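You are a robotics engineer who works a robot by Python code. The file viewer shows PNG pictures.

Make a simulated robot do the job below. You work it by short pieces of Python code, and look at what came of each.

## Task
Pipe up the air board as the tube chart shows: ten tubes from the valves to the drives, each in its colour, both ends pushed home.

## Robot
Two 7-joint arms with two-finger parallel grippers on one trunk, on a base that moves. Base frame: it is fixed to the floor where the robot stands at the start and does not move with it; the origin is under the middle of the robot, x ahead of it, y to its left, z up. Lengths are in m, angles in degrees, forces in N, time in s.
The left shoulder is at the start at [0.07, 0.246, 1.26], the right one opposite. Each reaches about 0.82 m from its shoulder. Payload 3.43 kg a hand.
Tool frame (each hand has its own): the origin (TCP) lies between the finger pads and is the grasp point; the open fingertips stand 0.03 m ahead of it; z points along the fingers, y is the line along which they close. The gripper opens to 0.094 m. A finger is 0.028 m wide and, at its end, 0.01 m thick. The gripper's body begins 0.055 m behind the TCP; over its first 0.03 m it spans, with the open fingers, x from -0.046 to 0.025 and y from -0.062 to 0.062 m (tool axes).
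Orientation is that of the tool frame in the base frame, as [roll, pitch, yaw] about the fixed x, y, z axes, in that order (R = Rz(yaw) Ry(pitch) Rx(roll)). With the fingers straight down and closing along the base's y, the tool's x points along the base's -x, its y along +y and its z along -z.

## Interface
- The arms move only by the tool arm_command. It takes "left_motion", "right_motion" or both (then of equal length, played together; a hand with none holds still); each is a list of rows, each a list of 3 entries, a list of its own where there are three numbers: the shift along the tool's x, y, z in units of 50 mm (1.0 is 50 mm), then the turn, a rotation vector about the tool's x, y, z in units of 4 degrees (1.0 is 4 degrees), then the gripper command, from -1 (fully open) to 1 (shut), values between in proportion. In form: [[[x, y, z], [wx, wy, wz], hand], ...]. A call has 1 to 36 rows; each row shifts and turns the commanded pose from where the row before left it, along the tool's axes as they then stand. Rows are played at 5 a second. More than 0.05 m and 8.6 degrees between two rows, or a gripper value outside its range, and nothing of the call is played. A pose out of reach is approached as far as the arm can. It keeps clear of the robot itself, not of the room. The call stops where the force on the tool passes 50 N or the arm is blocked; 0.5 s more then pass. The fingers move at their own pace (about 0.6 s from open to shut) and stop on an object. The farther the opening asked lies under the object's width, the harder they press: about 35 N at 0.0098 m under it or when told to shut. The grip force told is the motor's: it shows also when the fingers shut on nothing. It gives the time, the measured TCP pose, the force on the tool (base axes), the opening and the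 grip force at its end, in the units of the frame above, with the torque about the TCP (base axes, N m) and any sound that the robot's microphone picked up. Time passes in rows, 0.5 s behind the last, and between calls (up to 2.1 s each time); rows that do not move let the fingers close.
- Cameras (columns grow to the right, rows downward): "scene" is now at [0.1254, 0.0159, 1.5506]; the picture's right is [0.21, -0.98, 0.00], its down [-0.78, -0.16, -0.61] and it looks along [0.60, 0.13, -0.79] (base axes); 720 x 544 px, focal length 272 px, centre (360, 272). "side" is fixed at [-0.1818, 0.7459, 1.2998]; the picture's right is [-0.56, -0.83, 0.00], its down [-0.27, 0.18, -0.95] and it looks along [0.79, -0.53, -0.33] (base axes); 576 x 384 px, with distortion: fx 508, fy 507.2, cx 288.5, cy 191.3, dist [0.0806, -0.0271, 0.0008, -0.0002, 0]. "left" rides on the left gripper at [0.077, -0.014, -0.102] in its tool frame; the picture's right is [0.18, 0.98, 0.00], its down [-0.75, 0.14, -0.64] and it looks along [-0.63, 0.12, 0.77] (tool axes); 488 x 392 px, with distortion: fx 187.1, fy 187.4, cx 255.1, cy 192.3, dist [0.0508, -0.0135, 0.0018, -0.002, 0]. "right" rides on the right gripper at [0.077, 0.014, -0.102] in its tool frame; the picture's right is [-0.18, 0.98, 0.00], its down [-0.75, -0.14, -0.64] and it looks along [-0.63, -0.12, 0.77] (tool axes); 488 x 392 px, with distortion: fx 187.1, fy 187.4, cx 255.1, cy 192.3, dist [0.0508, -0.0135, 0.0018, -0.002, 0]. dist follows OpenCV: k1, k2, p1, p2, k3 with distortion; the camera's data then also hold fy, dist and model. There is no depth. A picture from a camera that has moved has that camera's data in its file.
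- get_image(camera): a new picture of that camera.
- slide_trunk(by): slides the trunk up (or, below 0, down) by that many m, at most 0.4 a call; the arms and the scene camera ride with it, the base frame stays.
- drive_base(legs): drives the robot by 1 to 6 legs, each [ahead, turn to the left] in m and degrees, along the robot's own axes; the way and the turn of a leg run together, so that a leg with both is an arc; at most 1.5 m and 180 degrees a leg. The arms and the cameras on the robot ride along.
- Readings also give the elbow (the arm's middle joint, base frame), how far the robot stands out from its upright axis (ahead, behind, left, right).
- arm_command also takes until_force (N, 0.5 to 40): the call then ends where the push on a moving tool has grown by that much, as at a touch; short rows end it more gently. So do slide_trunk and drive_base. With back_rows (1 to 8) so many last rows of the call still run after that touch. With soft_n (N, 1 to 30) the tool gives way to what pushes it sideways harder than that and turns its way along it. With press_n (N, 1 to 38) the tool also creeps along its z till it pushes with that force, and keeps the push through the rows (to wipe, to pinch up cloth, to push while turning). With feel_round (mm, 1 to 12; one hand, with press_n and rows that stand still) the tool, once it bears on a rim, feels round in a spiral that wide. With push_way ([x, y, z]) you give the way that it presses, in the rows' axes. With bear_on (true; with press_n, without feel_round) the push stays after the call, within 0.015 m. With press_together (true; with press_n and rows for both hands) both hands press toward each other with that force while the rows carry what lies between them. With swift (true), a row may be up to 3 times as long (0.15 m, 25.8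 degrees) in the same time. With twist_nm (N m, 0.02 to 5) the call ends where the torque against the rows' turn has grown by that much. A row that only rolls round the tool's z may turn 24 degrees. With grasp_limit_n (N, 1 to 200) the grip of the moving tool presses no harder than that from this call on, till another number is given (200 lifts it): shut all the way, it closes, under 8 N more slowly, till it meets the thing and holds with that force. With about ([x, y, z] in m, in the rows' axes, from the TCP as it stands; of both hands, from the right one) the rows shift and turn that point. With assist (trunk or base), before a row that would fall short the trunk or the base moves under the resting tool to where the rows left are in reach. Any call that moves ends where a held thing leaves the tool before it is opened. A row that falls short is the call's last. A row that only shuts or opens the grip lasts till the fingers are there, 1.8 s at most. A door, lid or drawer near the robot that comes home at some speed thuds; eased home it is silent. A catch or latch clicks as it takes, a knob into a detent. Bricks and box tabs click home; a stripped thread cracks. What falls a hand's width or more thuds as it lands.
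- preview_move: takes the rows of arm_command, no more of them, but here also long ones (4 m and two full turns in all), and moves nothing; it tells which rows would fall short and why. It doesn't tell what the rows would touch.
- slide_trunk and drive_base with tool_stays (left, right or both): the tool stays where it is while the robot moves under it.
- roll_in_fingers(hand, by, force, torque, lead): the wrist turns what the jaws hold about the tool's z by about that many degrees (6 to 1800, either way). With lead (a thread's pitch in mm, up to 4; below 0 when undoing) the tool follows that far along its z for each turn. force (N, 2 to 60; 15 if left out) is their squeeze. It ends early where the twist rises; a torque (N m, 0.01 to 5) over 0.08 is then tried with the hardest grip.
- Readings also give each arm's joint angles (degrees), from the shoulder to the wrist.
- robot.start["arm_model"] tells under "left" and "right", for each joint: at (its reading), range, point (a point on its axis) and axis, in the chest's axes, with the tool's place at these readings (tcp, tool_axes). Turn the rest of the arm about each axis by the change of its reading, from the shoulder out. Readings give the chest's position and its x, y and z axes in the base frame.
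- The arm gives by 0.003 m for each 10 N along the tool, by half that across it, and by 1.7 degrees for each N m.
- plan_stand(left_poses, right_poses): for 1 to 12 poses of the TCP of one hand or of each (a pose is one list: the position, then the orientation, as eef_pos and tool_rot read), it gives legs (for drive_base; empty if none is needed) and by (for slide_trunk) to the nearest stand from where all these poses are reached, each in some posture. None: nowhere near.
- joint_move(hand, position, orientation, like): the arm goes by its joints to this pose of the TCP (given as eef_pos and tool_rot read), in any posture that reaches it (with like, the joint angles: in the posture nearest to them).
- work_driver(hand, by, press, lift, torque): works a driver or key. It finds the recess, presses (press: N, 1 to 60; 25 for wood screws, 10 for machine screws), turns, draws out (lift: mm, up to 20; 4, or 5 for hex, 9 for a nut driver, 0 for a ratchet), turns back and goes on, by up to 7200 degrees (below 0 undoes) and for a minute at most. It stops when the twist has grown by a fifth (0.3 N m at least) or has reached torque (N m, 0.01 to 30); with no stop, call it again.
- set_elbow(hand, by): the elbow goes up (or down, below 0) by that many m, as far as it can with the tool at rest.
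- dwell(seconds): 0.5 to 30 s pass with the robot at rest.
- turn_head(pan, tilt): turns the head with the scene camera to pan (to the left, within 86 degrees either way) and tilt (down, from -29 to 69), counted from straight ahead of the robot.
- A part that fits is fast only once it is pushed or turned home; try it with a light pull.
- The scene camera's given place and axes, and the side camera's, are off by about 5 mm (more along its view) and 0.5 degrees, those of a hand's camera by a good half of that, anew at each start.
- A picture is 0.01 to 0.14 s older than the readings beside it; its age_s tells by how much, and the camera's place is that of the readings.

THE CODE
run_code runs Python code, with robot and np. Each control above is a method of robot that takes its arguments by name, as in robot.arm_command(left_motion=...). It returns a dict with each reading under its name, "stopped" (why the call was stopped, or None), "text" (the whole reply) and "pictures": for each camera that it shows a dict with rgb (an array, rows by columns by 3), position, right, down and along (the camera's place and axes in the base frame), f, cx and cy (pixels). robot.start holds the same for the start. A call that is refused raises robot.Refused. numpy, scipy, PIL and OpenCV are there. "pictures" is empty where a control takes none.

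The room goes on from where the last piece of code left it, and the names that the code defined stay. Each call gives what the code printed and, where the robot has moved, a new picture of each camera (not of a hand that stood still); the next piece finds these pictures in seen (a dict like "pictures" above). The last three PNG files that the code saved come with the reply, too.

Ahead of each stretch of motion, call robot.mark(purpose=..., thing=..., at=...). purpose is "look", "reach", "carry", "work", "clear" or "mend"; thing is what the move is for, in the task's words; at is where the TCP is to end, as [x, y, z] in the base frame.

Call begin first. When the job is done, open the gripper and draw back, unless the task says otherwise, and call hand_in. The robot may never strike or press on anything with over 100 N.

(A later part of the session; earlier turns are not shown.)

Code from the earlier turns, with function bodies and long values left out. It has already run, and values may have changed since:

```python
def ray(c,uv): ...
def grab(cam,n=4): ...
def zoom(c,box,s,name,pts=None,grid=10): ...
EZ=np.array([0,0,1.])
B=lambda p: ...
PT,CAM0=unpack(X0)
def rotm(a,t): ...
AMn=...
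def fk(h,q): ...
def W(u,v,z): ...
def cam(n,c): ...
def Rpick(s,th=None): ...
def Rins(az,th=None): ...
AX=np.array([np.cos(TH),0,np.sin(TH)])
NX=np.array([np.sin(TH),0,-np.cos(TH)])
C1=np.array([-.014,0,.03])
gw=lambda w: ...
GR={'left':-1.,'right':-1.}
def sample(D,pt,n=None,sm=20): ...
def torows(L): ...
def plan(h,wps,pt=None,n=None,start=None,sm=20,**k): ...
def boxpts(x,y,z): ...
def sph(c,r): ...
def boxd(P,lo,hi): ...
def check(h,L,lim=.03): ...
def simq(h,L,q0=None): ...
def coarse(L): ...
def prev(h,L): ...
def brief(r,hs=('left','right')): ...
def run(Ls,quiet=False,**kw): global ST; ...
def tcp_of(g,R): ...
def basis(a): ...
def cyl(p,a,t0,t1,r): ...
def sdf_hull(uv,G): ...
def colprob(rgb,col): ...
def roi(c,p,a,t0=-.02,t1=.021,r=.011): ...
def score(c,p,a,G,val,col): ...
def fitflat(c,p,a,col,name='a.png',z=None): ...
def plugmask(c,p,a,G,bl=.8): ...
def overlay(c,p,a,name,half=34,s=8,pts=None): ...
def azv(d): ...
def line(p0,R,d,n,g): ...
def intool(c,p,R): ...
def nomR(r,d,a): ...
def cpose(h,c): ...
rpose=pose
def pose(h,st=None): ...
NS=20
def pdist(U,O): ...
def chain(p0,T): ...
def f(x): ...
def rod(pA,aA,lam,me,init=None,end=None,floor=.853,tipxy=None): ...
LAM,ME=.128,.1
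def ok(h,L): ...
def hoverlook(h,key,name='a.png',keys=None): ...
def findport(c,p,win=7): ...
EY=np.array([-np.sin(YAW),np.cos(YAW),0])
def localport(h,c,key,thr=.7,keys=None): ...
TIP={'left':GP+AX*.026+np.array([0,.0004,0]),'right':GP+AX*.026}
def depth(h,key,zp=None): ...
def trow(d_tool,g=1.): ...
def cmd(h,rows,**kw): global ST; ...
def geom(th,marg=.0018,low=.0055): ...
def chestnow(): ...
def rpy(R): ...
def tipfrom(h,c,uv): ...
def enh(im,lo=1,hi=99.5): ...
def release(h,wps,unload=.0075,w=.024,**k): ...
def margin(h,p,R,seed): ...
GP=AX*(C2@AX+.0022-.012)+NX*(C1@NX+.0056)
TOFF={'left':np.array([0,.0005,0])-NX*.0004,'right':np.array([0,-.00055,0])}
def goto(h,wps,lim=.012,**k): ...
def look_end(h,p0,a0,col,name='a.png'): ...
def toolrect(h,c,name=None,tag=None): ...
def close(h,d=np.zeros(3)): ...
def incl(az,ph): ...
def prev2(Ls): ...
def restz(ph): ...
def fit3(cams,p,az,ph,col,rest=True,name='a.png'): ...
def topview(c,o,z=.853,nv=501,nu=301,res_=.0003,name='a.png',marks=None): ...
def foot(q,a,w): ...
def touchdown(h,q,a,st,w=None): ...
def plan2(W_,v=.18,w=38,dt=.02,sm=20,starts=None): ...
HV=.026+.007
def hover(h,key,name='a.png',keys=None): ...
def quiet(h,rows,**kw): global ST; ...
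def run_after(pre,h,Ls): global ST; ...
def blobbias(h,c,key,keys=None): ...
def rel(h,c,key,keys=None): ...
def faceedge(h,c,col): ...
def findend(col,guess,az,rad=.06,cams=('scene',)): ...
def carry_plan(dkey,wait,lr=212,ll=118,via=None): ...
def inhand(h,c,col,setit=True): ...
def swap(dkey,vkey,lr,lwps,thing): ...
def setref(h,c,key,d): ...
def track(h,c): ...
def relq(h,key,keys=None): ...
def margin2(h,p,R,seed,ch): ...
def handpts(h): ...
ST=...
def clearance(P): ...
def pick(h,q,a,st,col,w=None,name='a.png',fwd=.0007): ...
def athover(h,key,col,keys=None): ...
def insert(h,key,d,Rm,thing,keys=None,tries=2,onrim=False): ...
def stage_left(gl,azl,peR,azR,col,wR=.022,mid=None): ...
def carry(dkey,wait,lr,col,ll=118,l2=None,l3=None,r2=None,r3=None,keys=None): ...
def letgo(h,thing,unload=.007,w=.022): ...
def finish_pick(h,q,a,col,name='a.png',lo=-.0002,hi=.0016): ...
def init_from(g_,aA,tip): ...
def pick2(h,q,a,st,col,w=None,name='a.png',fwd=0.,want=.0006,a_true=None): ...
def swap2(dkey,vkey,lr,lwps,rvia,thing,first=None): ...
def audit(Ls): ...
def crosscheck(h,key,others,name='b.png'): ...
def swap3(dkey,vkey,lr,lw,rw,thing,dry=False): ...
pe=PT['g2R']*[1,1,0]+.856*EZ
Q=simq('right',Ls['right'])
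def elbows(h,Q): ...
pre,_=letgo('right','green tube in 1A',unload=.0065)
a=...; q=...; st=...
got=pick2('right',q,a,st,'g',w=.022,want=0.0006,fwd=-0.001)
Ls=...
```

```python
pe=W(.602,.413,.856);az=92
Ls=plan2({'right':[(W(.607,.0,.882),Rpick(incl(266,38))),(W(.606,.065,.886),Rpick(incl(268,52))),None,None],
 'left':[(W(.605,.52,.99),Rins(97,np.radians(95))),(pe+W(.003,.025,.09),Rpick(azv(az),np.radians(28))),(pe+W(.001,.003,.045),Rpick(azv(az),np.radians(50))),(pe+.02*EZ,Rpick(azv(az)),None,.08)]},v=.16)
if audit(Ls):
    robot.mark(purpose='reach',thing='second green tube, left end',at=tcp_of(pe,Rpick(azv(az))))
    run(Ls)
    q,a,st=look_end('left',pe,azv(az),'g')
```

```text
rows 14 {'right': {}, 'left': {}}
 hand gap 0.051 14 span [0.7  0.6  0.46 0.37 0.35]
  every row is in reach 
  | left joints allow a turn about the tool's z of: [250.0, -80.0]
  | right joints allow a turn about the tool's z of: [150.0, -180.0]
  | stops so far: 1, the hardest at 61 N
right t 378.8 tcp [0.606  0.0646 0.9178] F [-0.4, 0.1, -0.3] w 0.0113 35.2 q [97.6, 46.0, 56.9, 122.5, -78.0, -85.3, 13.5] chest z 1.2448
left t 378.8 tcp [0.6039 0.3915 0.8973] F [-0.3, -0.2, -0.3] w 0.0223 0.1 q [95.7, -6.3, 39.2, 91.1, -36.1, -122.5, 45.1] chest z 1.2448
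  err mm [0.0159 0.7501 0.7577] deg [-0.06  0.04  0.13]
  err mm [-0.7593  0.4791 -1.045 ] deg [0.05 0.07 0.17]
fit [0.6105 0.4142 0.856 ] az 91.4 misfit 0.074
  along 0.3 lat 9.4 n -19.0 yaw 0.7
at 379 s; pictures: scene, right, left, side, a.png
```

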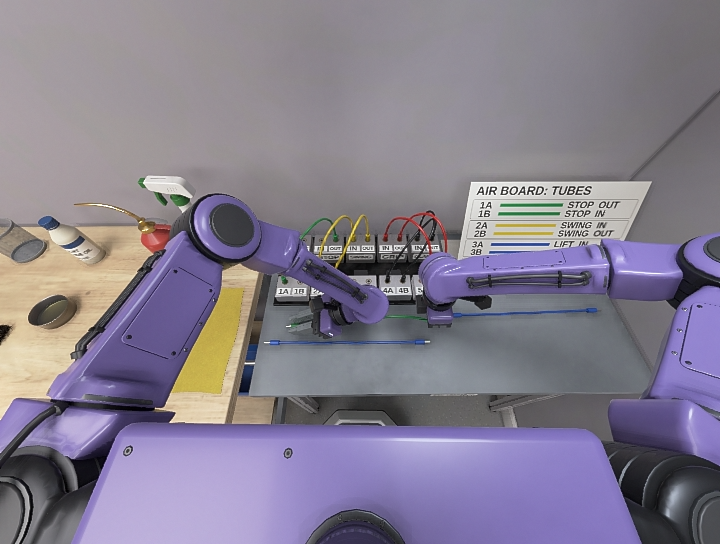

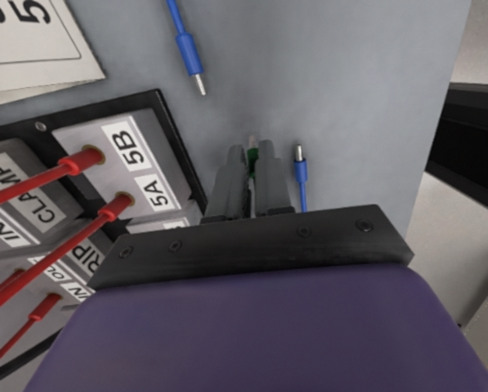

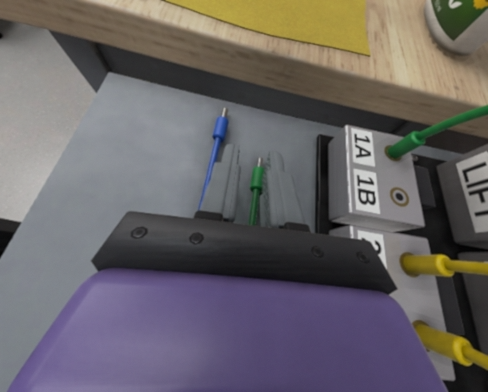

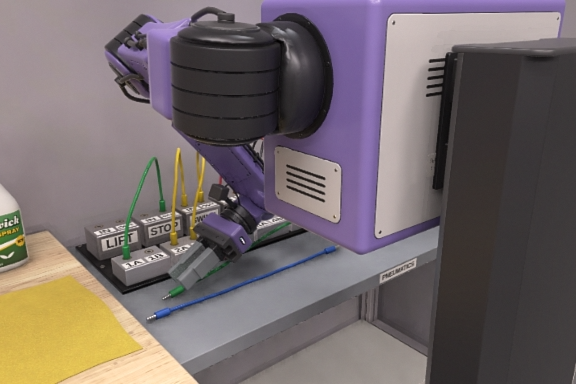

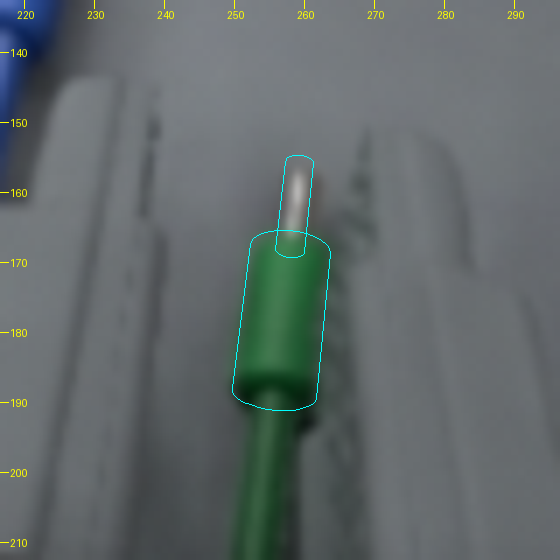

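```python
def touchdown(h,q,a,st,w=None):
    R=Rpick(a);g=GR[h] if w is None else gw(w);G_=GP+TOFF[h]*[0,1,0];g0=GR[h];GR[h]=g
    cur=st[0]+st[1]@G_;wps=[(q+.0035*EZ,R,g,.03)]
    if np.linalg.norm((cur-q)[:2])>.005: wps=[(q*[1,1,0]*.85+cur*[1,1,0]*.15+EZ*(cur[2]-.006),R,g,.03)]+wps
    L=plan(h,wps,pt=G_,start=st,sm=6);L+=line(L[-1][0],R,-.0075*EZ,8,g)[1:];GR[h]=g0
    run({h:L},until_force=2.5,quiet=True);p,Rm=pose(h)
    print('  touched' if ST['stopped'] else '  NO TOUCH','corner z',round((p+Rm@C1)[2],4),round((rpose(h,ST)[0]+Rm@C1)[2],4),'F',ST[h+'_force'],'q',ST[h+'_joint angles'],[l for l in ST['text'].split('\n') if 'reach' in l])
print(pick2('left',q,a,st,'g',w=.022,want=0.0004,fwd=0.0))
```

```text
touched corner z 0.8498 0.8502 F [0.1, 0.2, -0.3] q [90.3, -6.3, 38.7, 85.7, -40.2, -122.8, 43.5] []
fit [0.6151 0.4176 0.8554] az 89.5 misfit 0.075
  along 0.8 face 1.0 lat 2.2 yaw 1.8 corner 0.8498
  | left joints allow a turn about the tool's z of: [240.0, -90.0]
  | stops so far: 1, the hardest at 61 N
left t 382.7 tcp [0.6127 0.3917 0.8773] F [0.0, 0.6, 0.9] w 0.0108 35.0 q [90.3, -6.3, 38.7, 85.6, -40.1, -122.9, 43.5] chest z 1.2526
  face 2.0
True
at 383 s; pictures: scene, left, side, a.png
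```

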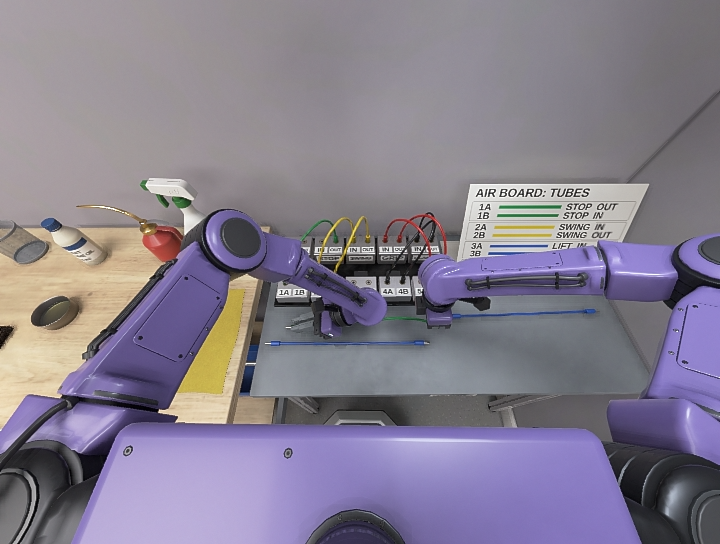

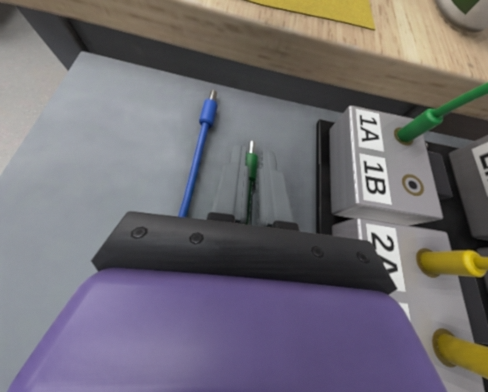

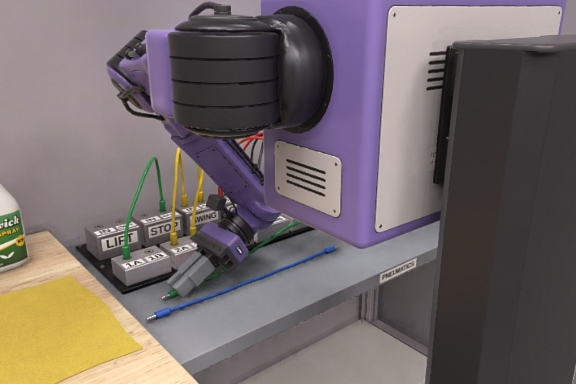

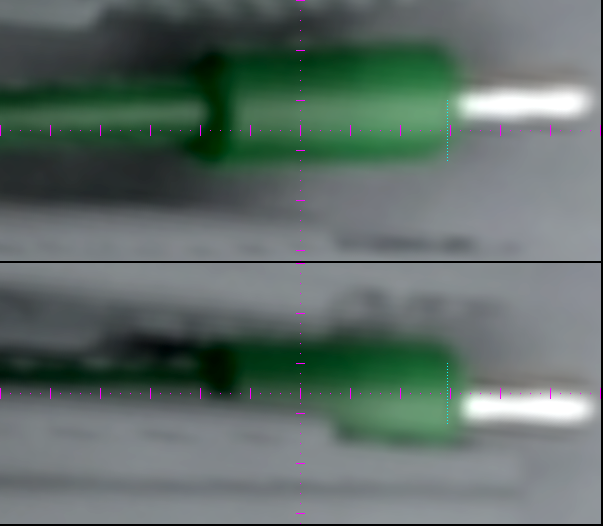

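```python
cs=cam('side',grab('side',4))
def onplane(c,uv,pa,pb):
    n=np.cross(pb-pa,EZ);o,d=ray(c,uv);return o+d*((pa-o)@n)/(d@n)
print(B(onplane(cs,(153,157),PT['STOP OUT'],PT['1A'])),B(onplane(cs,(180,147),PT['SWING IN'],PT['2A'])))
from itertools import product
for a_,b_ in(('STOP OUT','1A'),('STOP IN','1B'),('SWING IN','2A'),('LIFT OUT','3B')):
    pa,pb=PT[a_]+.012*EZ,PT[b_]+.012*EZ;dd=(pb-pa)/np.linalg.norm(pb-pa)
    T0=np.array([EZ*np.cos(t)+dd*np.sin(t) for t in np.linspace(0,np.pi,NS+1)])
    C_,T_=rod(pa,-EZ,LAM,ME,T0,end=(pb,-EZ));print(a_,'apex',C_[:,2].max().round(3))
zoom(cs,(90,120,270,300),5,'a.png',grid=0)
```

```text
[0.8405 0.3317 1.0341] [0.8597 0.2604 1.0402]
STOP OUT apex 1.044
STOP IN apex 1.057
SWING IN apex 1.052
LIFT OUT apex 1.028
at 383 s; pictures: a.png
```

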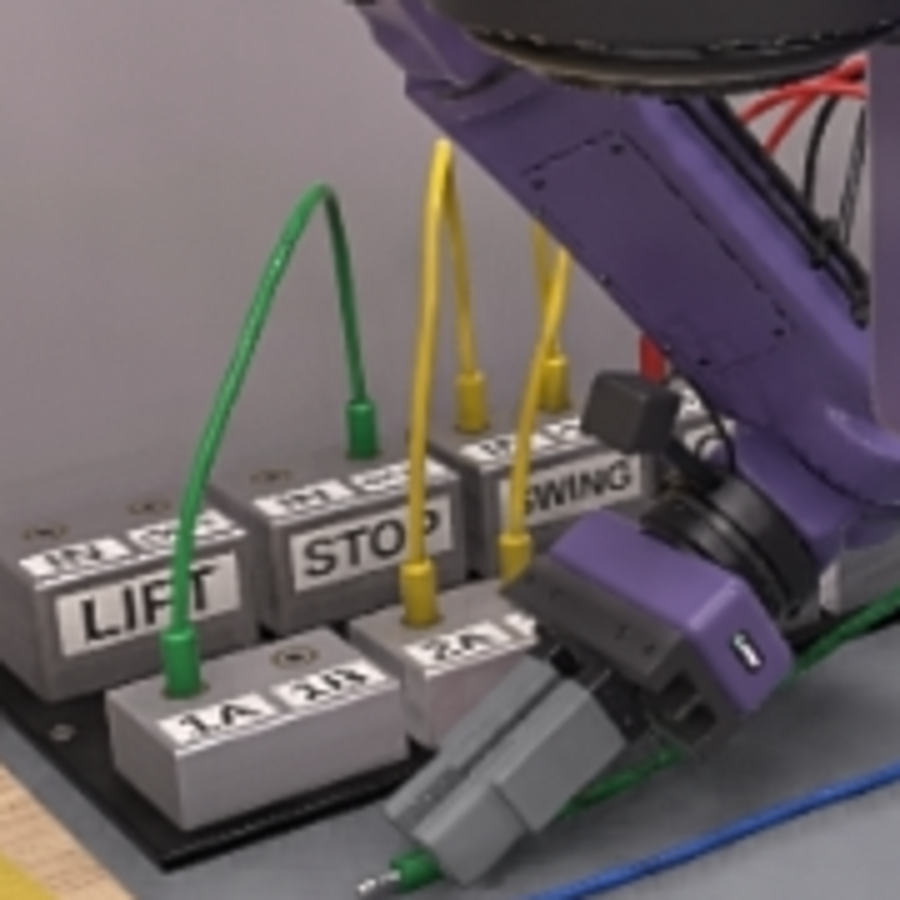

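```python
def carry2(dkey,col,ll,lw,rw,dry=False,keys=None):
    pd_,b,gl,Rl,gr,Rr=carry_plan(dkey,None)
    lw=[(gl+.025*EZ-.008*EY,Rl,1.,.08)]+lw+[(pd_+EZ*.056,Rins(ll),1.,.1),(pd_+EZ*(HV+.004),Rins(ll),1.,.05)];rw=[(gr+.025*EZ+.008*EY,Rr,1.,.08)]+rw;rw+=[None]*(len(lw)-len(rw))
    Ls=plan2({'left':lw,'right':rw})
    if not audit(Ls) or dry: return None
    robot.mark(purpose='carry',thing=col+' tube to '+dkey,at=tcp_of(pd_+.012*EZ,Rins(ll)))
    run(Ls)
    return None if ST['stopped'] else athover('left',dkey,col[0],keys)
r85=np.radians(85);r80=np.radians(80)
r_=carry2('STOP IN','green',120,[(W(.60,.41,.975),Rins(95,r85)),(W(.675,.43,1.09),Rins(112)),(W(.80,.42,1.095),Rins(125)),(W(.848,.405,1.04),Rins(125)),(W(.853,.385,.99),Rins(122))],
   [(W(.575,.115,.96),Rins(258,r80)),(W(.58,.19,1.04),Rins(238)),(W(.605,.28,1.04),Rins(220)),(W(.62,.33,1.01),Rins(210)),(W(.625,.345,.99),Rins(208))])
if r_ is not None: crosscheck('left','STOP IN',(('right',16,16),('scene',12,21),('side',14,18)))
```

```text
rows 28 {'left': {'table': (0.017, 0), 'valves': (0.02, 0)}, 'right': {}}
 hand gap 0.046 3 span [0.35 0.34 0.32 0.31 0.29 0.27 0.24 0.24 0.23 0.24]
  every row is in reach 
  | right hand out of reach, approached as far as the arm can: row 15 (row 15: joint 4 at its end (1 is at the shoulder); short by 0.006 m and 2.0 degrees)
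  | left joints allow a turn about the tool's z of: [170.0, -170.0]
  | right joints allow a turn about the tool's z of: [130.0, -210.0]
  | stops so far: 1, the hardest at 61 N
left t 386.4 tcp [0.6586 0.4455 1.0945] F [0.5, 0.0, -0.2] w 0.0108 34.6 q [108.9, 77.2, 72.4, 128.8, -57.3, -74.2, 0.0] chest z 1.2528
right t 386.4 tcp [0.5712 0.1577 1.0471] F [0.5, -0.6, 0.3] w 0.0113 35.4 q [103.8, 59.4, 69.2, 143.6, -86.0, -64.9, 41.7] chest z 1.2528
  err mm [-189.0254   70.7325  124.6185] deg [  3.6    1.22 -10.56]
  err mm [ -34.5613 -177.8894   34.8542] deg [-3.6   2.54 34.18]
  in hand: face 1.8 lat -0.4
  blob bias mm [-0.312  -0.6664  0.215 ]
  ports used [] shift [0. 0. 0.] res None
  port minus tip (u,v,z) mm [ 192.61  -72.94 -132.81]  lateral 155.6  toward camera -137.08
at 386 s; pictures: scene, right, left, side, a.png, b.png
```

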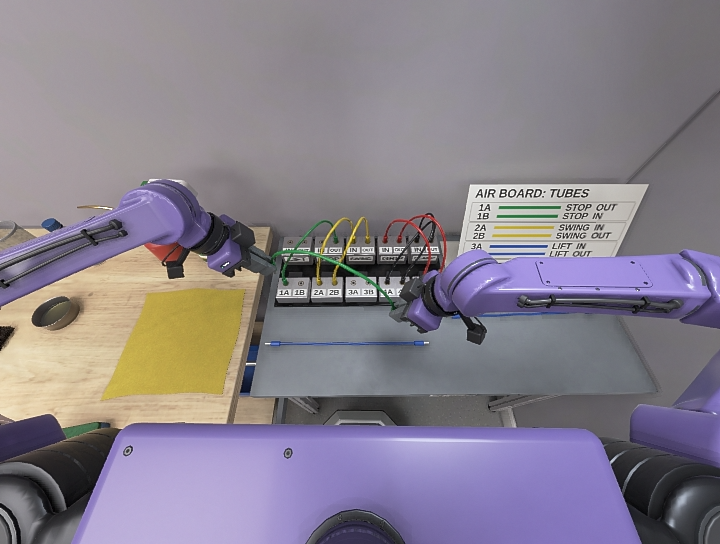

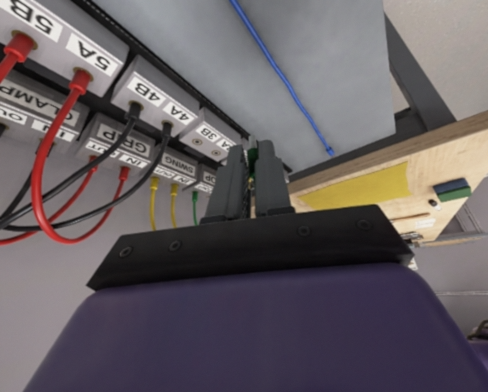

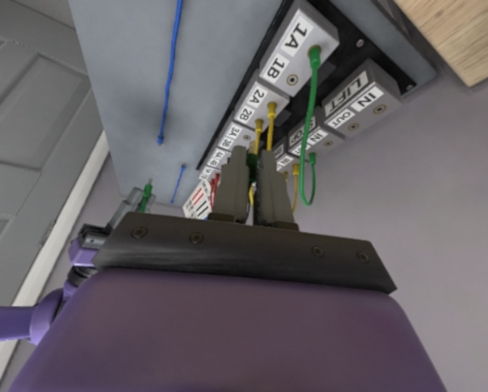

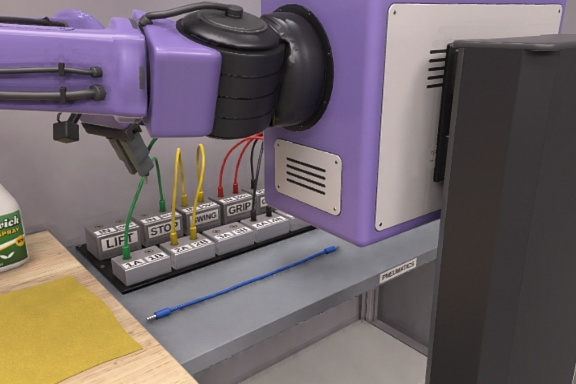

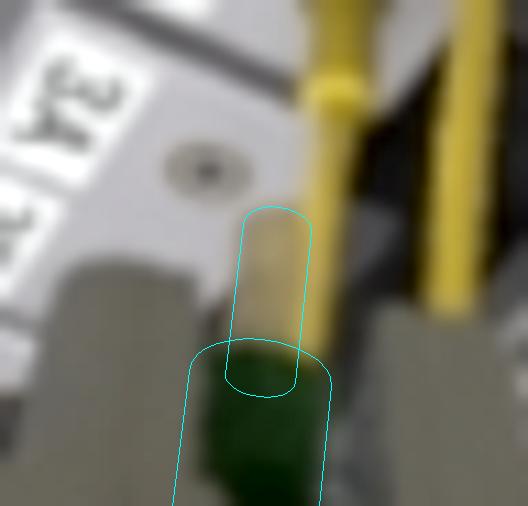

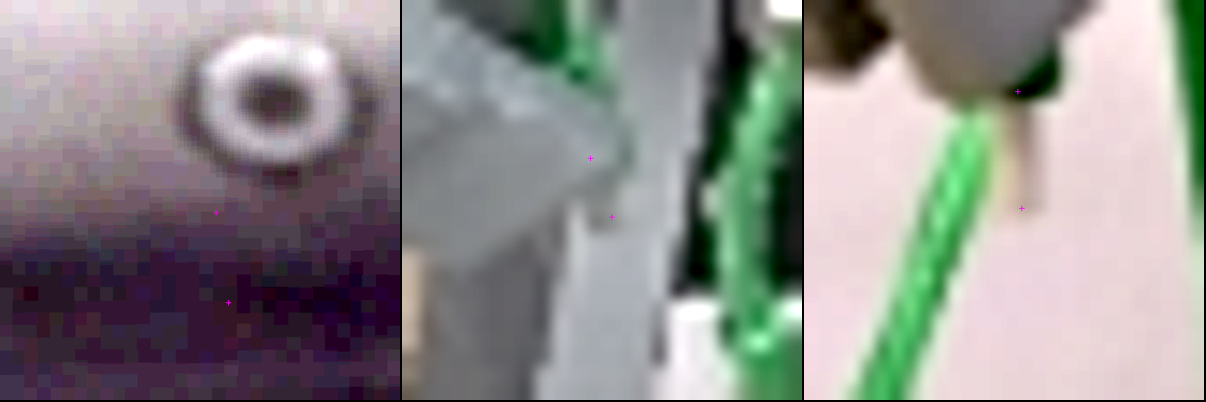

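```python
audit0=audit
def audit(Ls):
    g_=audit0(Ls)
    for h,L in Ls.items():
        Q=simq(h,L);print('  ',h,'elbow max after start',Q[3:,3].max().round(0) if len(Q)>3 else None,'q6 min',Q[:,5].min().round(0))
        if len(Q)>3 and Q[3:,3].max()>140: g_=False
    return g_
pd_=PT['STOP IN'];ll=120
Ls=plan2({'left':[(W(.71,.43,1.095),Rins(115)),(W(.80,.42,1.095),Rins(125)),(W(.848,.405,1.04),Rins(125)),(W(.853,.385,.99),Rins(122)),(pd_+EZ*.056,Rins(ll),1.,.1),(pd_+EZ*(HV+.004),Rins(ll),1.,.05)],
 'right':[(W(.612,.20,1.015),Rins(238)),(W(.63,.28,1.02),Rins(222)),(W(.63,.33,1.005),Rins(212)),(W(.627,.345,.99),Rins(208)),None,None]})
if audit(Ls):
    run(Ls)
    if 'out of reach' not in ST['text'] and not ST['stopped']:
        r_=athover('left','STOP IN','g');crosscheck('left','STOP IN',(('right',16,16),('scene',12,21),('side',14,18)))
```

```text
rows 14 {'left': {}, 'right': {}}
 hand gap 0.154 14 span [0.27 0.25 0.23 0.23 0.23]
  every row is in reach 
   left elbow max after start 118.0 q6 min -74.0
   right elbow max after start 138.0 q6 min -80.0
  | left joints allow a turn about the tool's z of: [170.0, -260.0]
  | right joints allow a turn about the tool's z of: [60.0, -290.0]
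  | stops so far: 1, the hardest at 61 N
left t 389.6 tcp [0.8454 0.3743 0.9725] F [0.4, 0.6, -1.1] w 0.0108 35.6 q [87.5, 39.5, 73.0, 81.5, -63.5, -50.0, -10.3] chest z 1.2619
right t 389.6 tcp [0.6081 0.336  1.0121] F [-0.6, -0.4, -0.7] w 0.0113 35.2 q [96.0, 9.2, 71.4, 117.1, -101.5, -80.8, 112.2] chest z 1.2619
  err mm [-1.5397 -2.3284  1.6384] deg [-0.55  0.24  0.21]
  err mm [-1.9141  2.041  -1.3066] deg [-0.13 -0.1   0.1 ]
  in hand: face 1.5 lat -0.8
  blob bias mm [-0.0714 -0.03   -0.0215]
  ports used ['3A', 'LIFT IN', 'LIFT OUT', 'STOP IN'] shift [-0.3104 -2.0101 -0.8696] res 2.4
  port minus tip (u,v,z) mm [  1.31   0.91 -12.65]  lateral 1.71  toward camera 0.16
at 390 s; pictures: scene, right, left, side, a.png, b.png
```

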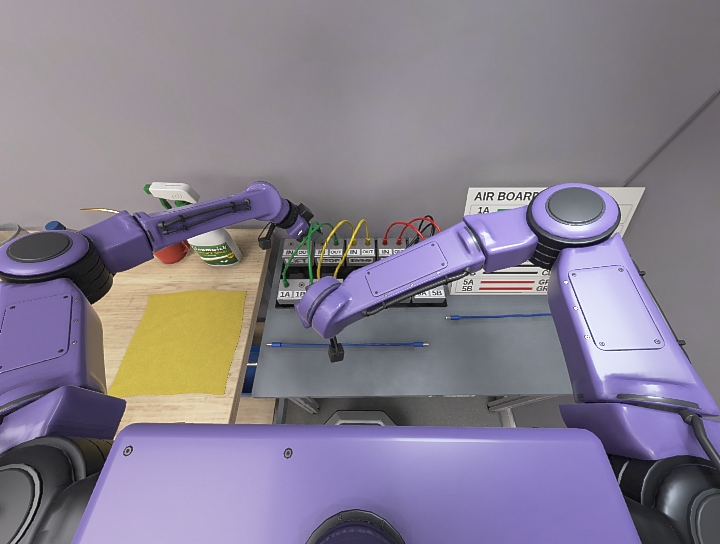

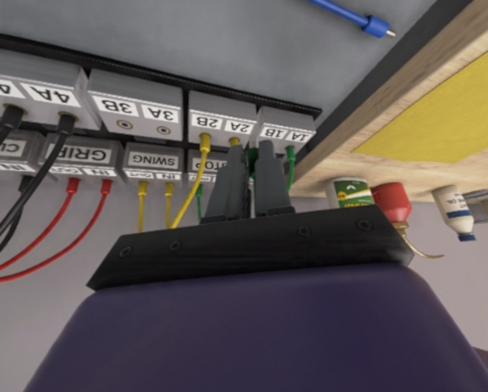

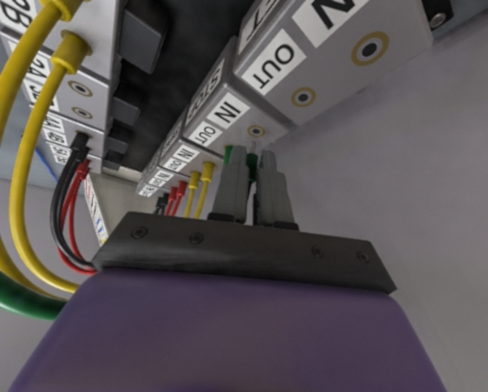

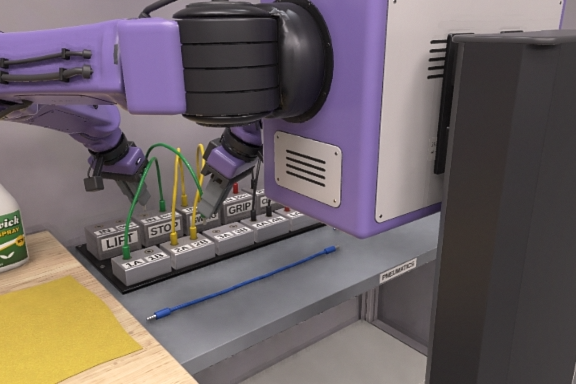

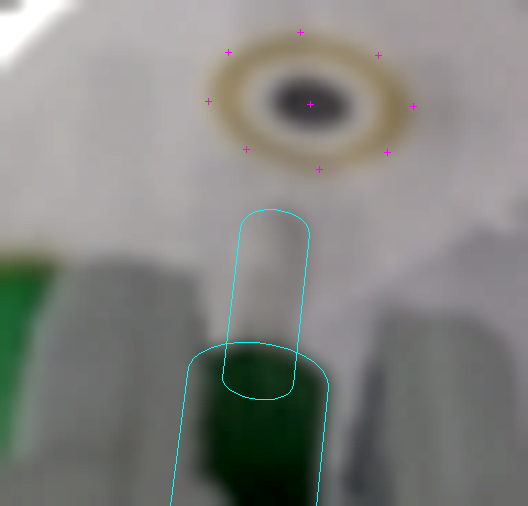

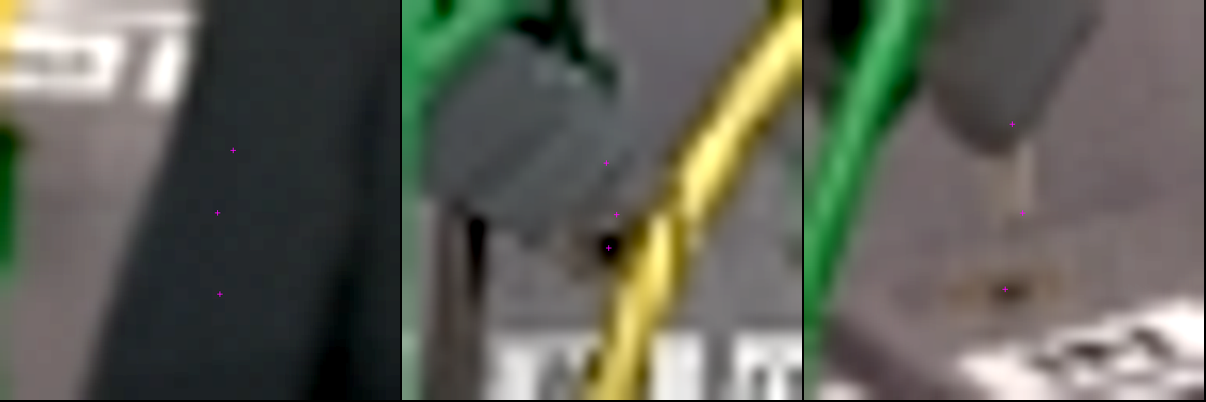

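```python
c,d,Rm=r_
s=(NX-AX*.6)*.0009;TIP['left']=TIP['left']+s;d=d-Rm@s
ok_=insert('left','STOP IN',d,Rm,'green tube into STOP IN',keys=['STOP IN','LIFT OUT','LIFT IN']);print(ok_)
_=hover('left','STOP IN')
```

```text
left done F [0.2, 0.1, 0.5] []
ports used ['LIFT OUT', 'LIFT IN']   lateral -0.11  toward camera 0.19 z -2.85
  tracked: lateral -0.03 toward camera 0.09 z -3.0 n 8445 misfit 0.16
   left done F [-2.8, 2.6, 6.5] []
ports used ['LIFT OUT', 'LIFT IN']   lateral -0.3  toward camera -0.73 z 7.66
  tracked: lateral -0.02 toward camera -1.08 z 7.25 n 7312 misfit 0.15
   left done F [-3.3, 2.6, 18.8] ['heard: snap']
ports used ['LIFT OUT', 'LIFT IN']   lateral 0.08  toward camera -0.27 z 13.45
  tracked: lateral 0.16 toward camera -0.27 z 13.44 n 6821 misfit 0.18
True
  ports used ['LIFT IN', 'LIFT OUT'] shift [-0.2219 -0.618   0.6047] res 0.3
  port minus tip (u,v,z) mm [ 0.25 -0.16 13.45]  lateral 0.09  toward camera -0.26
at 397 s; pictures: scene, left, side, a.png
```

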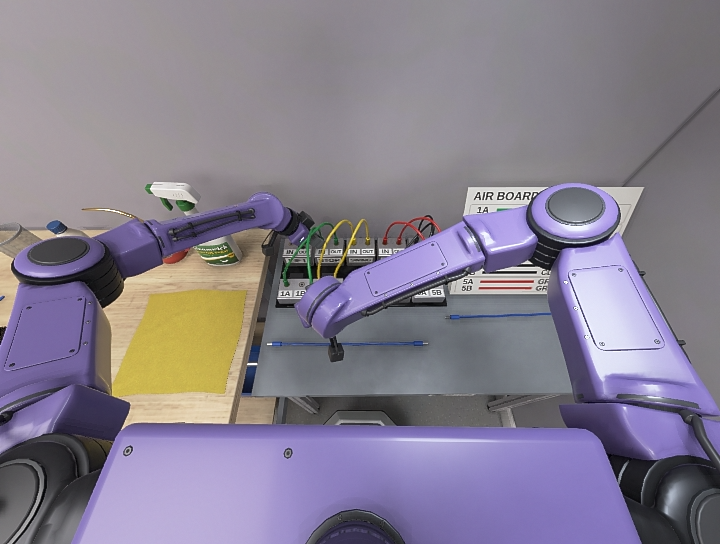

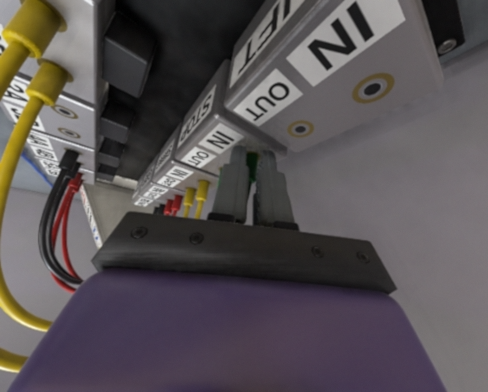

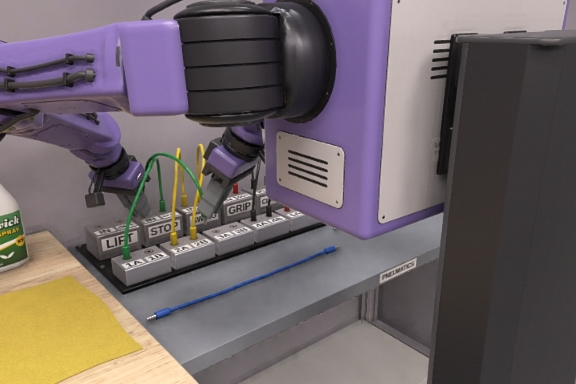

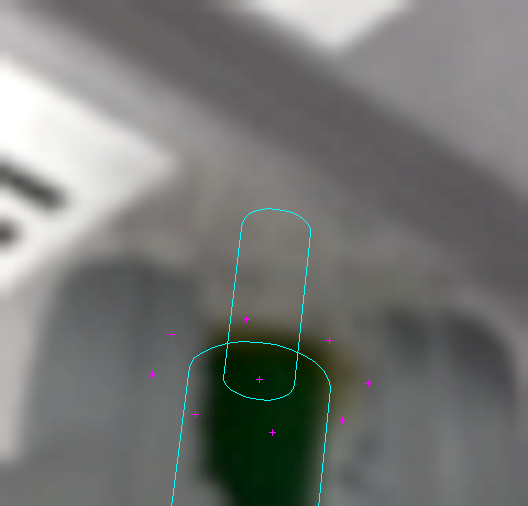

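```python
if swap3('STOP IN','1B',198,[(W(.842,.415,1.005),Rins(124)),(W(.78,.45,1.075),Rins(130)),(W(.655,.52,1.06),Rins(120)),(W(.60,.555,1.0),Rins(103,np.radians(78)))],[None,None,(W(.65,.38,.985),Rins(202))],'green tube'):
    if 'out of reach' not in ST['text']:
        r_=athover('right','1B','g');crosscheck('right','1B',(('left',16,16),('side',14,18)))
```

```text
rows 19 {'left': {'bottle': (0.03, 5)}, 'right': {}}
 hand gap 0.097 12 span [0.24 0.23 0.21 0.18 0.16 0.19 0.21]
  every row is in reach 
   left elbow max after start 131.0 q6 min -90.0
   right elbow max after start 117.0 q6 min -82.0
  | left joints allow a turn about the tool's z of: [160.0, -180.0]
  | right joints allow a turn about the tool's z of: [70.0, -270.0]
  | stops so far: 1, the hardest at 61 N
left t 405.8 tcp [0.5999 0.5671 1.0334] F [-0.1, -0.6, -0.3] w 0.0219 0.0 q [108.2, 94.9, 64.7, 132.0, -61.2, -92.8, -11.1] chest z 1.2594
right t 405.8 tcp [0.7113 0.4021 0.9457] F [0.2, -0.4, -0.2] w 0.0113 34.5 q [85.7, -7.2, 69.4, 80.1, -102.4, -72.9, 102.7] chest z 1.2594
  in hand: face 2.1 lat -0.1
  blob bias mm [ 0.0344 -0.0538  0.0276]
  ports used ['1B', '3A'] shift [ 0.6459 -0.2934 -1.4239] res 0.6
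  port minus tip (u,v,z) mm [-3.7  -0.09 -6.07]  lateral 1.06  toward camera 3.54
at 406 s; pictures: scene, right, left, side, a.png, b.png
```

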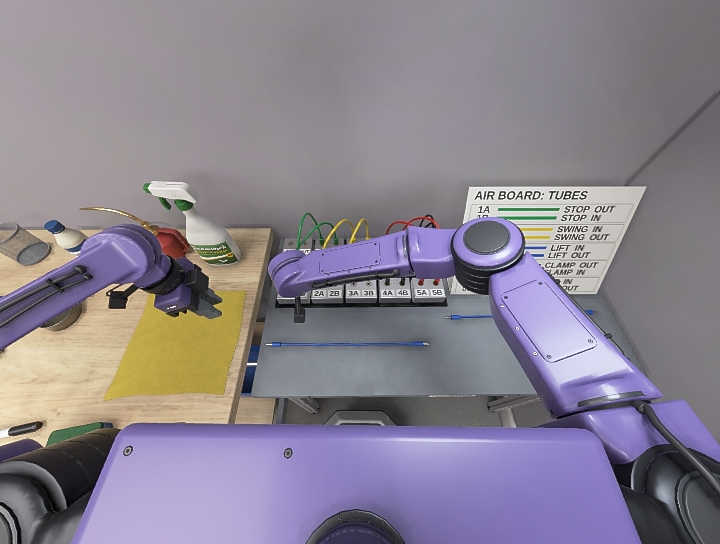

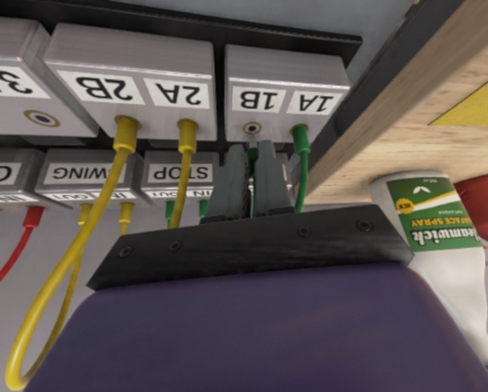

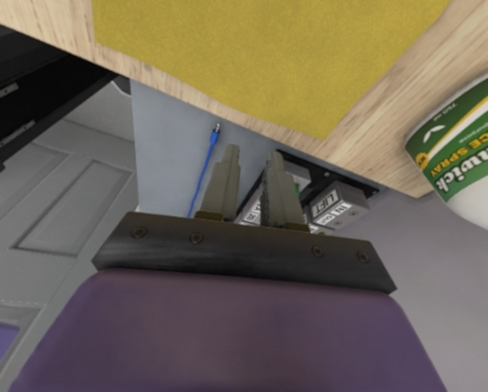

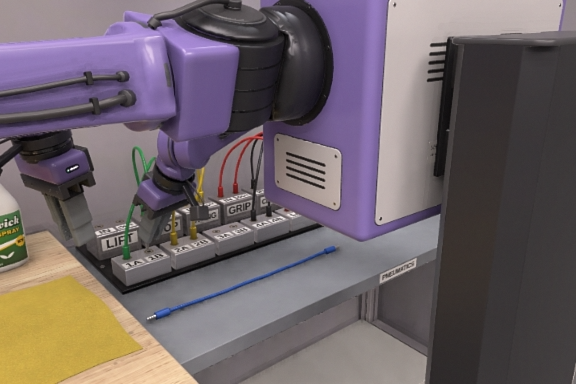

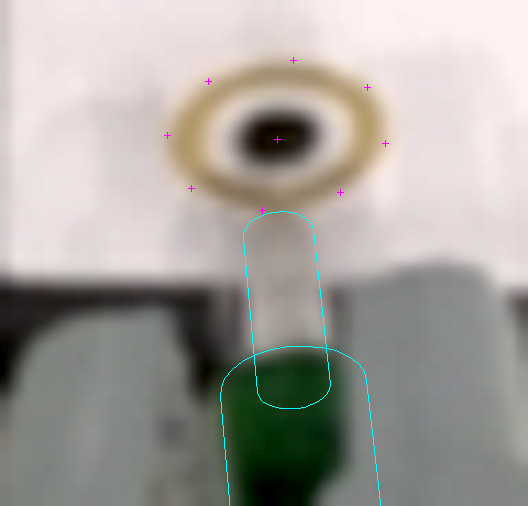

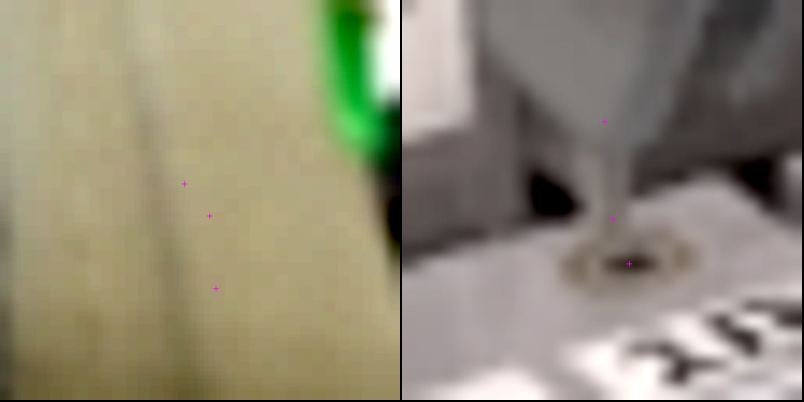

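```python
c,d,Rm=r_
ok_=insert('right','1B',d,Rm,'green tube into 1B');print(ok_)
_=hover('right','1B')
```

```text
right done F [0.8, 0.3, -1.0] []
ports used ['3A']   lateral 0.14  toward camera 0.0 z -3.16
  tracked: lateral -0.45 toward camera -0.23 z -3.63 n 5927 misfit 0.14
   right done F [-0.4, 1.4, 6.8] []
ports used ['3A']   lateral 2.18  toward camera 0.04 z 9.04
  tracked: lateral -0.26 toward camera -1.24 z 7.6 n 4862 misfit 0.16
   right done F [0.9, -0.1, 19.6] ['heard: snap']
ports used ['3A']   lateral 0.1  toward camera -0.86 z 13.6
  tracked: lateral -0.2 toward camera -1.1 z 13.47 n 4531 misfit 0.18
True
  ports used ['3A'] shift [ 1.0924 -0.5633  0.7153] res 0.2
  port minus tip (u,v,z) mm [ 0.79  0.35 13.6 ]  lateral 0.1  toward camera -0.86
at 411 s; pictures: scene, right, side, a.png
```

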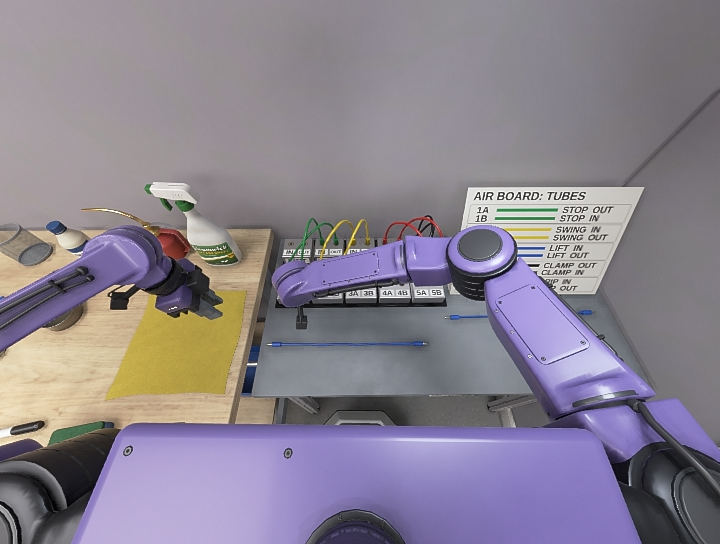

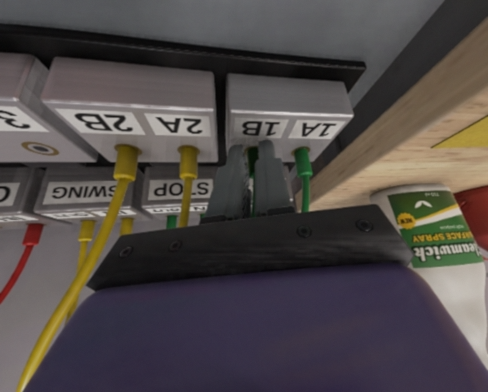

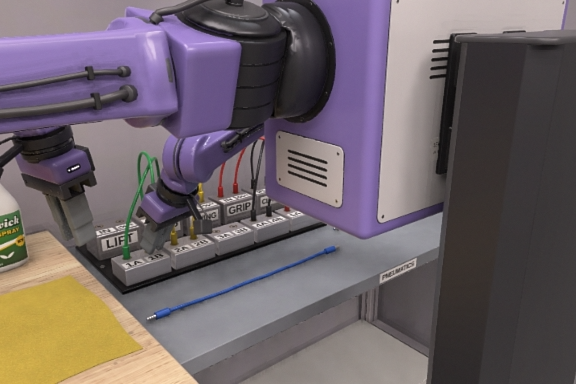

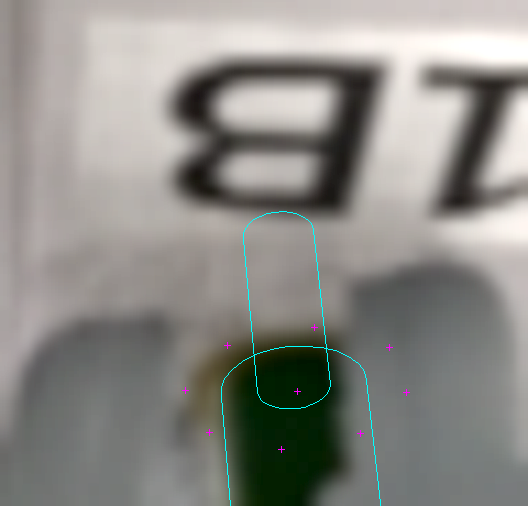

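```python
print(AMn['left']['rng'].tolist())
pe=PT['b1L']*[1,1,0]+.856*EZ;peR=PT['b1R']*[1,1,0]+.856*EZ-.025*EY;print(B(pe),B(peR))
p,Rm=pose('right');GR['right']=gw(.022);g_=p+Rm@GP
Ls=plan2({'right':[(g_-Rm[:,2]*.035,Rm,None,.1),(W(.635,.35,.965),Rins(210)),(W(.60,.16,.965),Rins(242,np.radians(80))),(peR+W(.025,-.02,.095),Rpick(azv(264),np.radians(18))),None],
 'left':[None,None,(W(.585,.50,.975),Rins(94,np.radians(100))),(pe+W(.003,.004,.065),Rpick(azv(90),np.radians(40))),(pe+.02*EZ,Rpick(azv(90)),None,.08)]},v=.2)
GR['right']=1.
if audit(Ls):
    pre,_=letgo('right','green tube in 1B',unload=.0065)
    run_after(pre,'right',Ls)
    if not ST['stopped']:
        robot.mark(purpose='reach',thing='blue tube, left end',at=tcp_of(pe,Rpick(azv(90))))
        q,a,st=look_end('left',pe,azv(90),'b')
```

```text
[[-66.0, 170.0], [-23.0, 147.0], [-147.0, 147.0], [2.0, 144.0], [-164.0, 164.0], [-164.0, 164.0], [-172.0, 172.0]]
[0.5675 0.4623 0.856 ] [0.5657 0.0688 0.856 ]
rows 20 {'right': {}, 'left': {}}
 hand gap 0.107 0 span [0.22 0.2  0.22 0.3  0.36 0.41 0.42]
  every row is in reach 
   right elbow max after start 129.0 q6 min -94.0
   left elbow max after start 135.0 q6 min -113.0
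  | left joints allow a turn about the tool's z of: [250.0, -140.0]
  | right joints allow a turn about the tool's z of: [200.0, -230.0]
  | stops so far: 1, the hardest at 61 N
right t 416.4 tcp [0.5914 0.0543 0.9843] F [0.0, -0.3, -0.8] w 0.0218 0.0 q [108.0, 41.8, 54.9, 125.9, -62.6, -98.8, 25.8] chest z 1.2584
left t 416.4 tcp [0.5673 0.4389 0.893 ] F [-1.1, -0.2, -0.7] w 0.0219 0.0 q [91.2, 4.7, 40.7, 102.7, -45.6, -126.1, 54.1] chest z 1.2584
fit [0.5684 0.4624 0.856 ] az 90.7 misfit 0.074
  along -0.3 lat -0.8 n -15.9 yaw -0.9
at 416 s; pictures: scene, right, left, side, a.png
```

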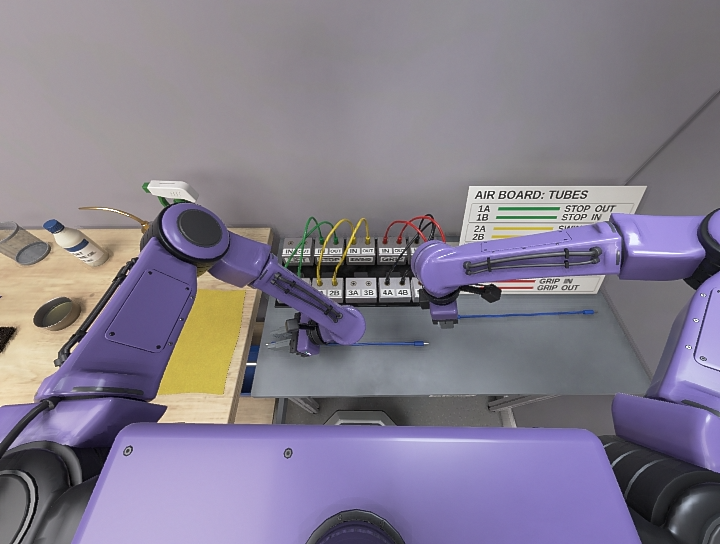

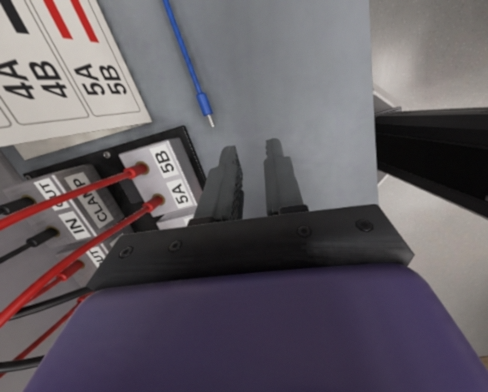

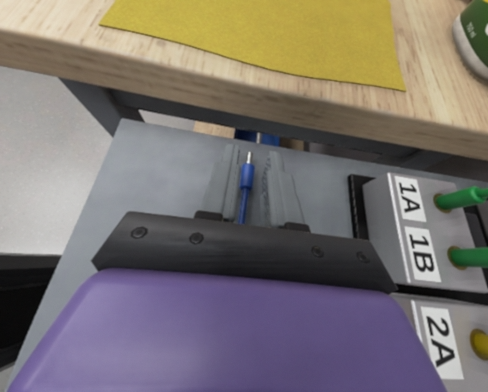

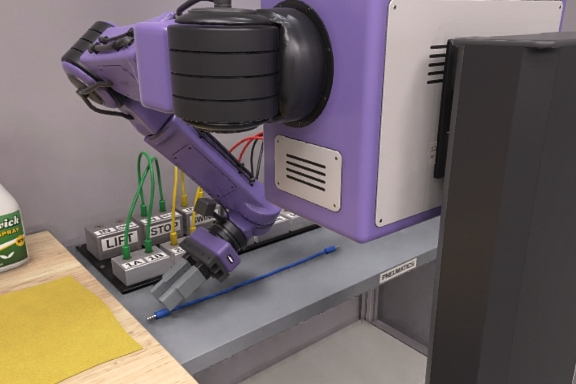

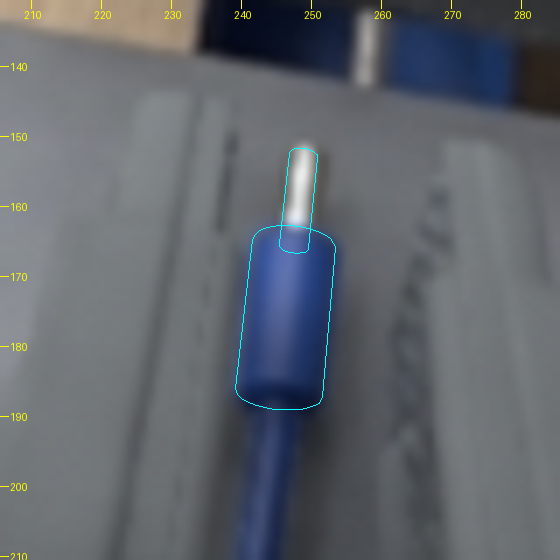

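```python
got=pick2('left',q,a,st,'b',w=.022,want=0.0002,fwd=0.0)
print(got)
if got:
    p,Rm=pose('left');g_=p+Rm@GP;gl=W(.568,B(g_)[1]-.043,.886)
    Ls=plan2({'left':[(g_+.012*EZ-.003*EY,Rm,1.,.08),((g_+gl)/2+.012*EZ,Rpick(incl(90,28))),(gl,Rpick(incl(90,52))),None],
     'right':[None,None,(peR+W(.01,-.003,.06),Rpick(azv(270),np.radians(38))),(peR+.02*EZ,Rpick(azv(270)),None,.08)]})
    if audit(Ls):
        robot.mark(purpose='reach',thing='blue tube, right end',at=tcp_of(peR,Rpick(azv(270))))
        run(Ls);q,a,st=look_end('right',peR,azv(270),'b',name='b.png')
```

```text
touched corner z 0.8495 0.8492 F [-0.2, -0.5, -0.8] q [88.6, 3.8, 40.0, 99.7, -47.2, -124.8, 53.2] []
fit [0.5685 0.4625 0.8551] az 90.2 misfit 0.101
  along 1.0 face 1.4 lat -0.8 yaw 0.1 corner 0.8495
  | left joints allow a turn about the tool's z of: [250.0, -140.0]
  | stops so far: 1, the hardest at 61 N
left t 419.7 tcp [0.5685 0.4388 0.8763] F [0.2, 1.2, 0.0] w 0.0109 34.9 q [88.6, 3.8, 40.0, 99.6, -47.2, -124.9, 53.1] chest z 1.2584
  face 2.0
True
rows 13 {'left': {'table': (0.017, 0)}, 'right': {}}
 hand gap 0.053 13 span [0.42 0.41 0.39 0.36 0.35]
  every row is in reach 
   left elbow max after start 130.0 q6 min -121.0
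   right elbow max after start 126.0 q6 min -117.0
  | left joints allow a turn about the tool's z of: [190.0, -150.0]
  | right joints allow a turn about the tool's z of: [70.0, -250.0]
  | stops so far: 1, the hardest at 61 N
left t 422.7 tcp [0.5671 0.4219 0.918 ] F [-0.5, 0.4, 0.0] w 0.0109 35.1 q [88.1, 50.3, 61.8, 129.6, -84.3, -91.3, 22.3] chest z 1.2598
right t 422.7 tcp [0.5654 0.092  0.8972] F [-0.2, -0.6, -0.2] w 0.0218 0.0 q [94.6, -7.5, 37.8, 97.2, -40.7, -118.8, 47.6] chest z 1.2598
  err mm [-2.209  -0.6074  0.1677] deg [0.07 0.24 0.27]
  err mm [-0.6605 -0.7601 -1.1222] deg [-0.16  0.22 -0.23]
fit [0.5649 0.0695 0.856 ] az -89.8 misfit 0.087
  along -1.5 lat -0.2 n -18.9 yaw -0.4
at 423 s; pictures: scene, right, left, side, a.png, b.png
```

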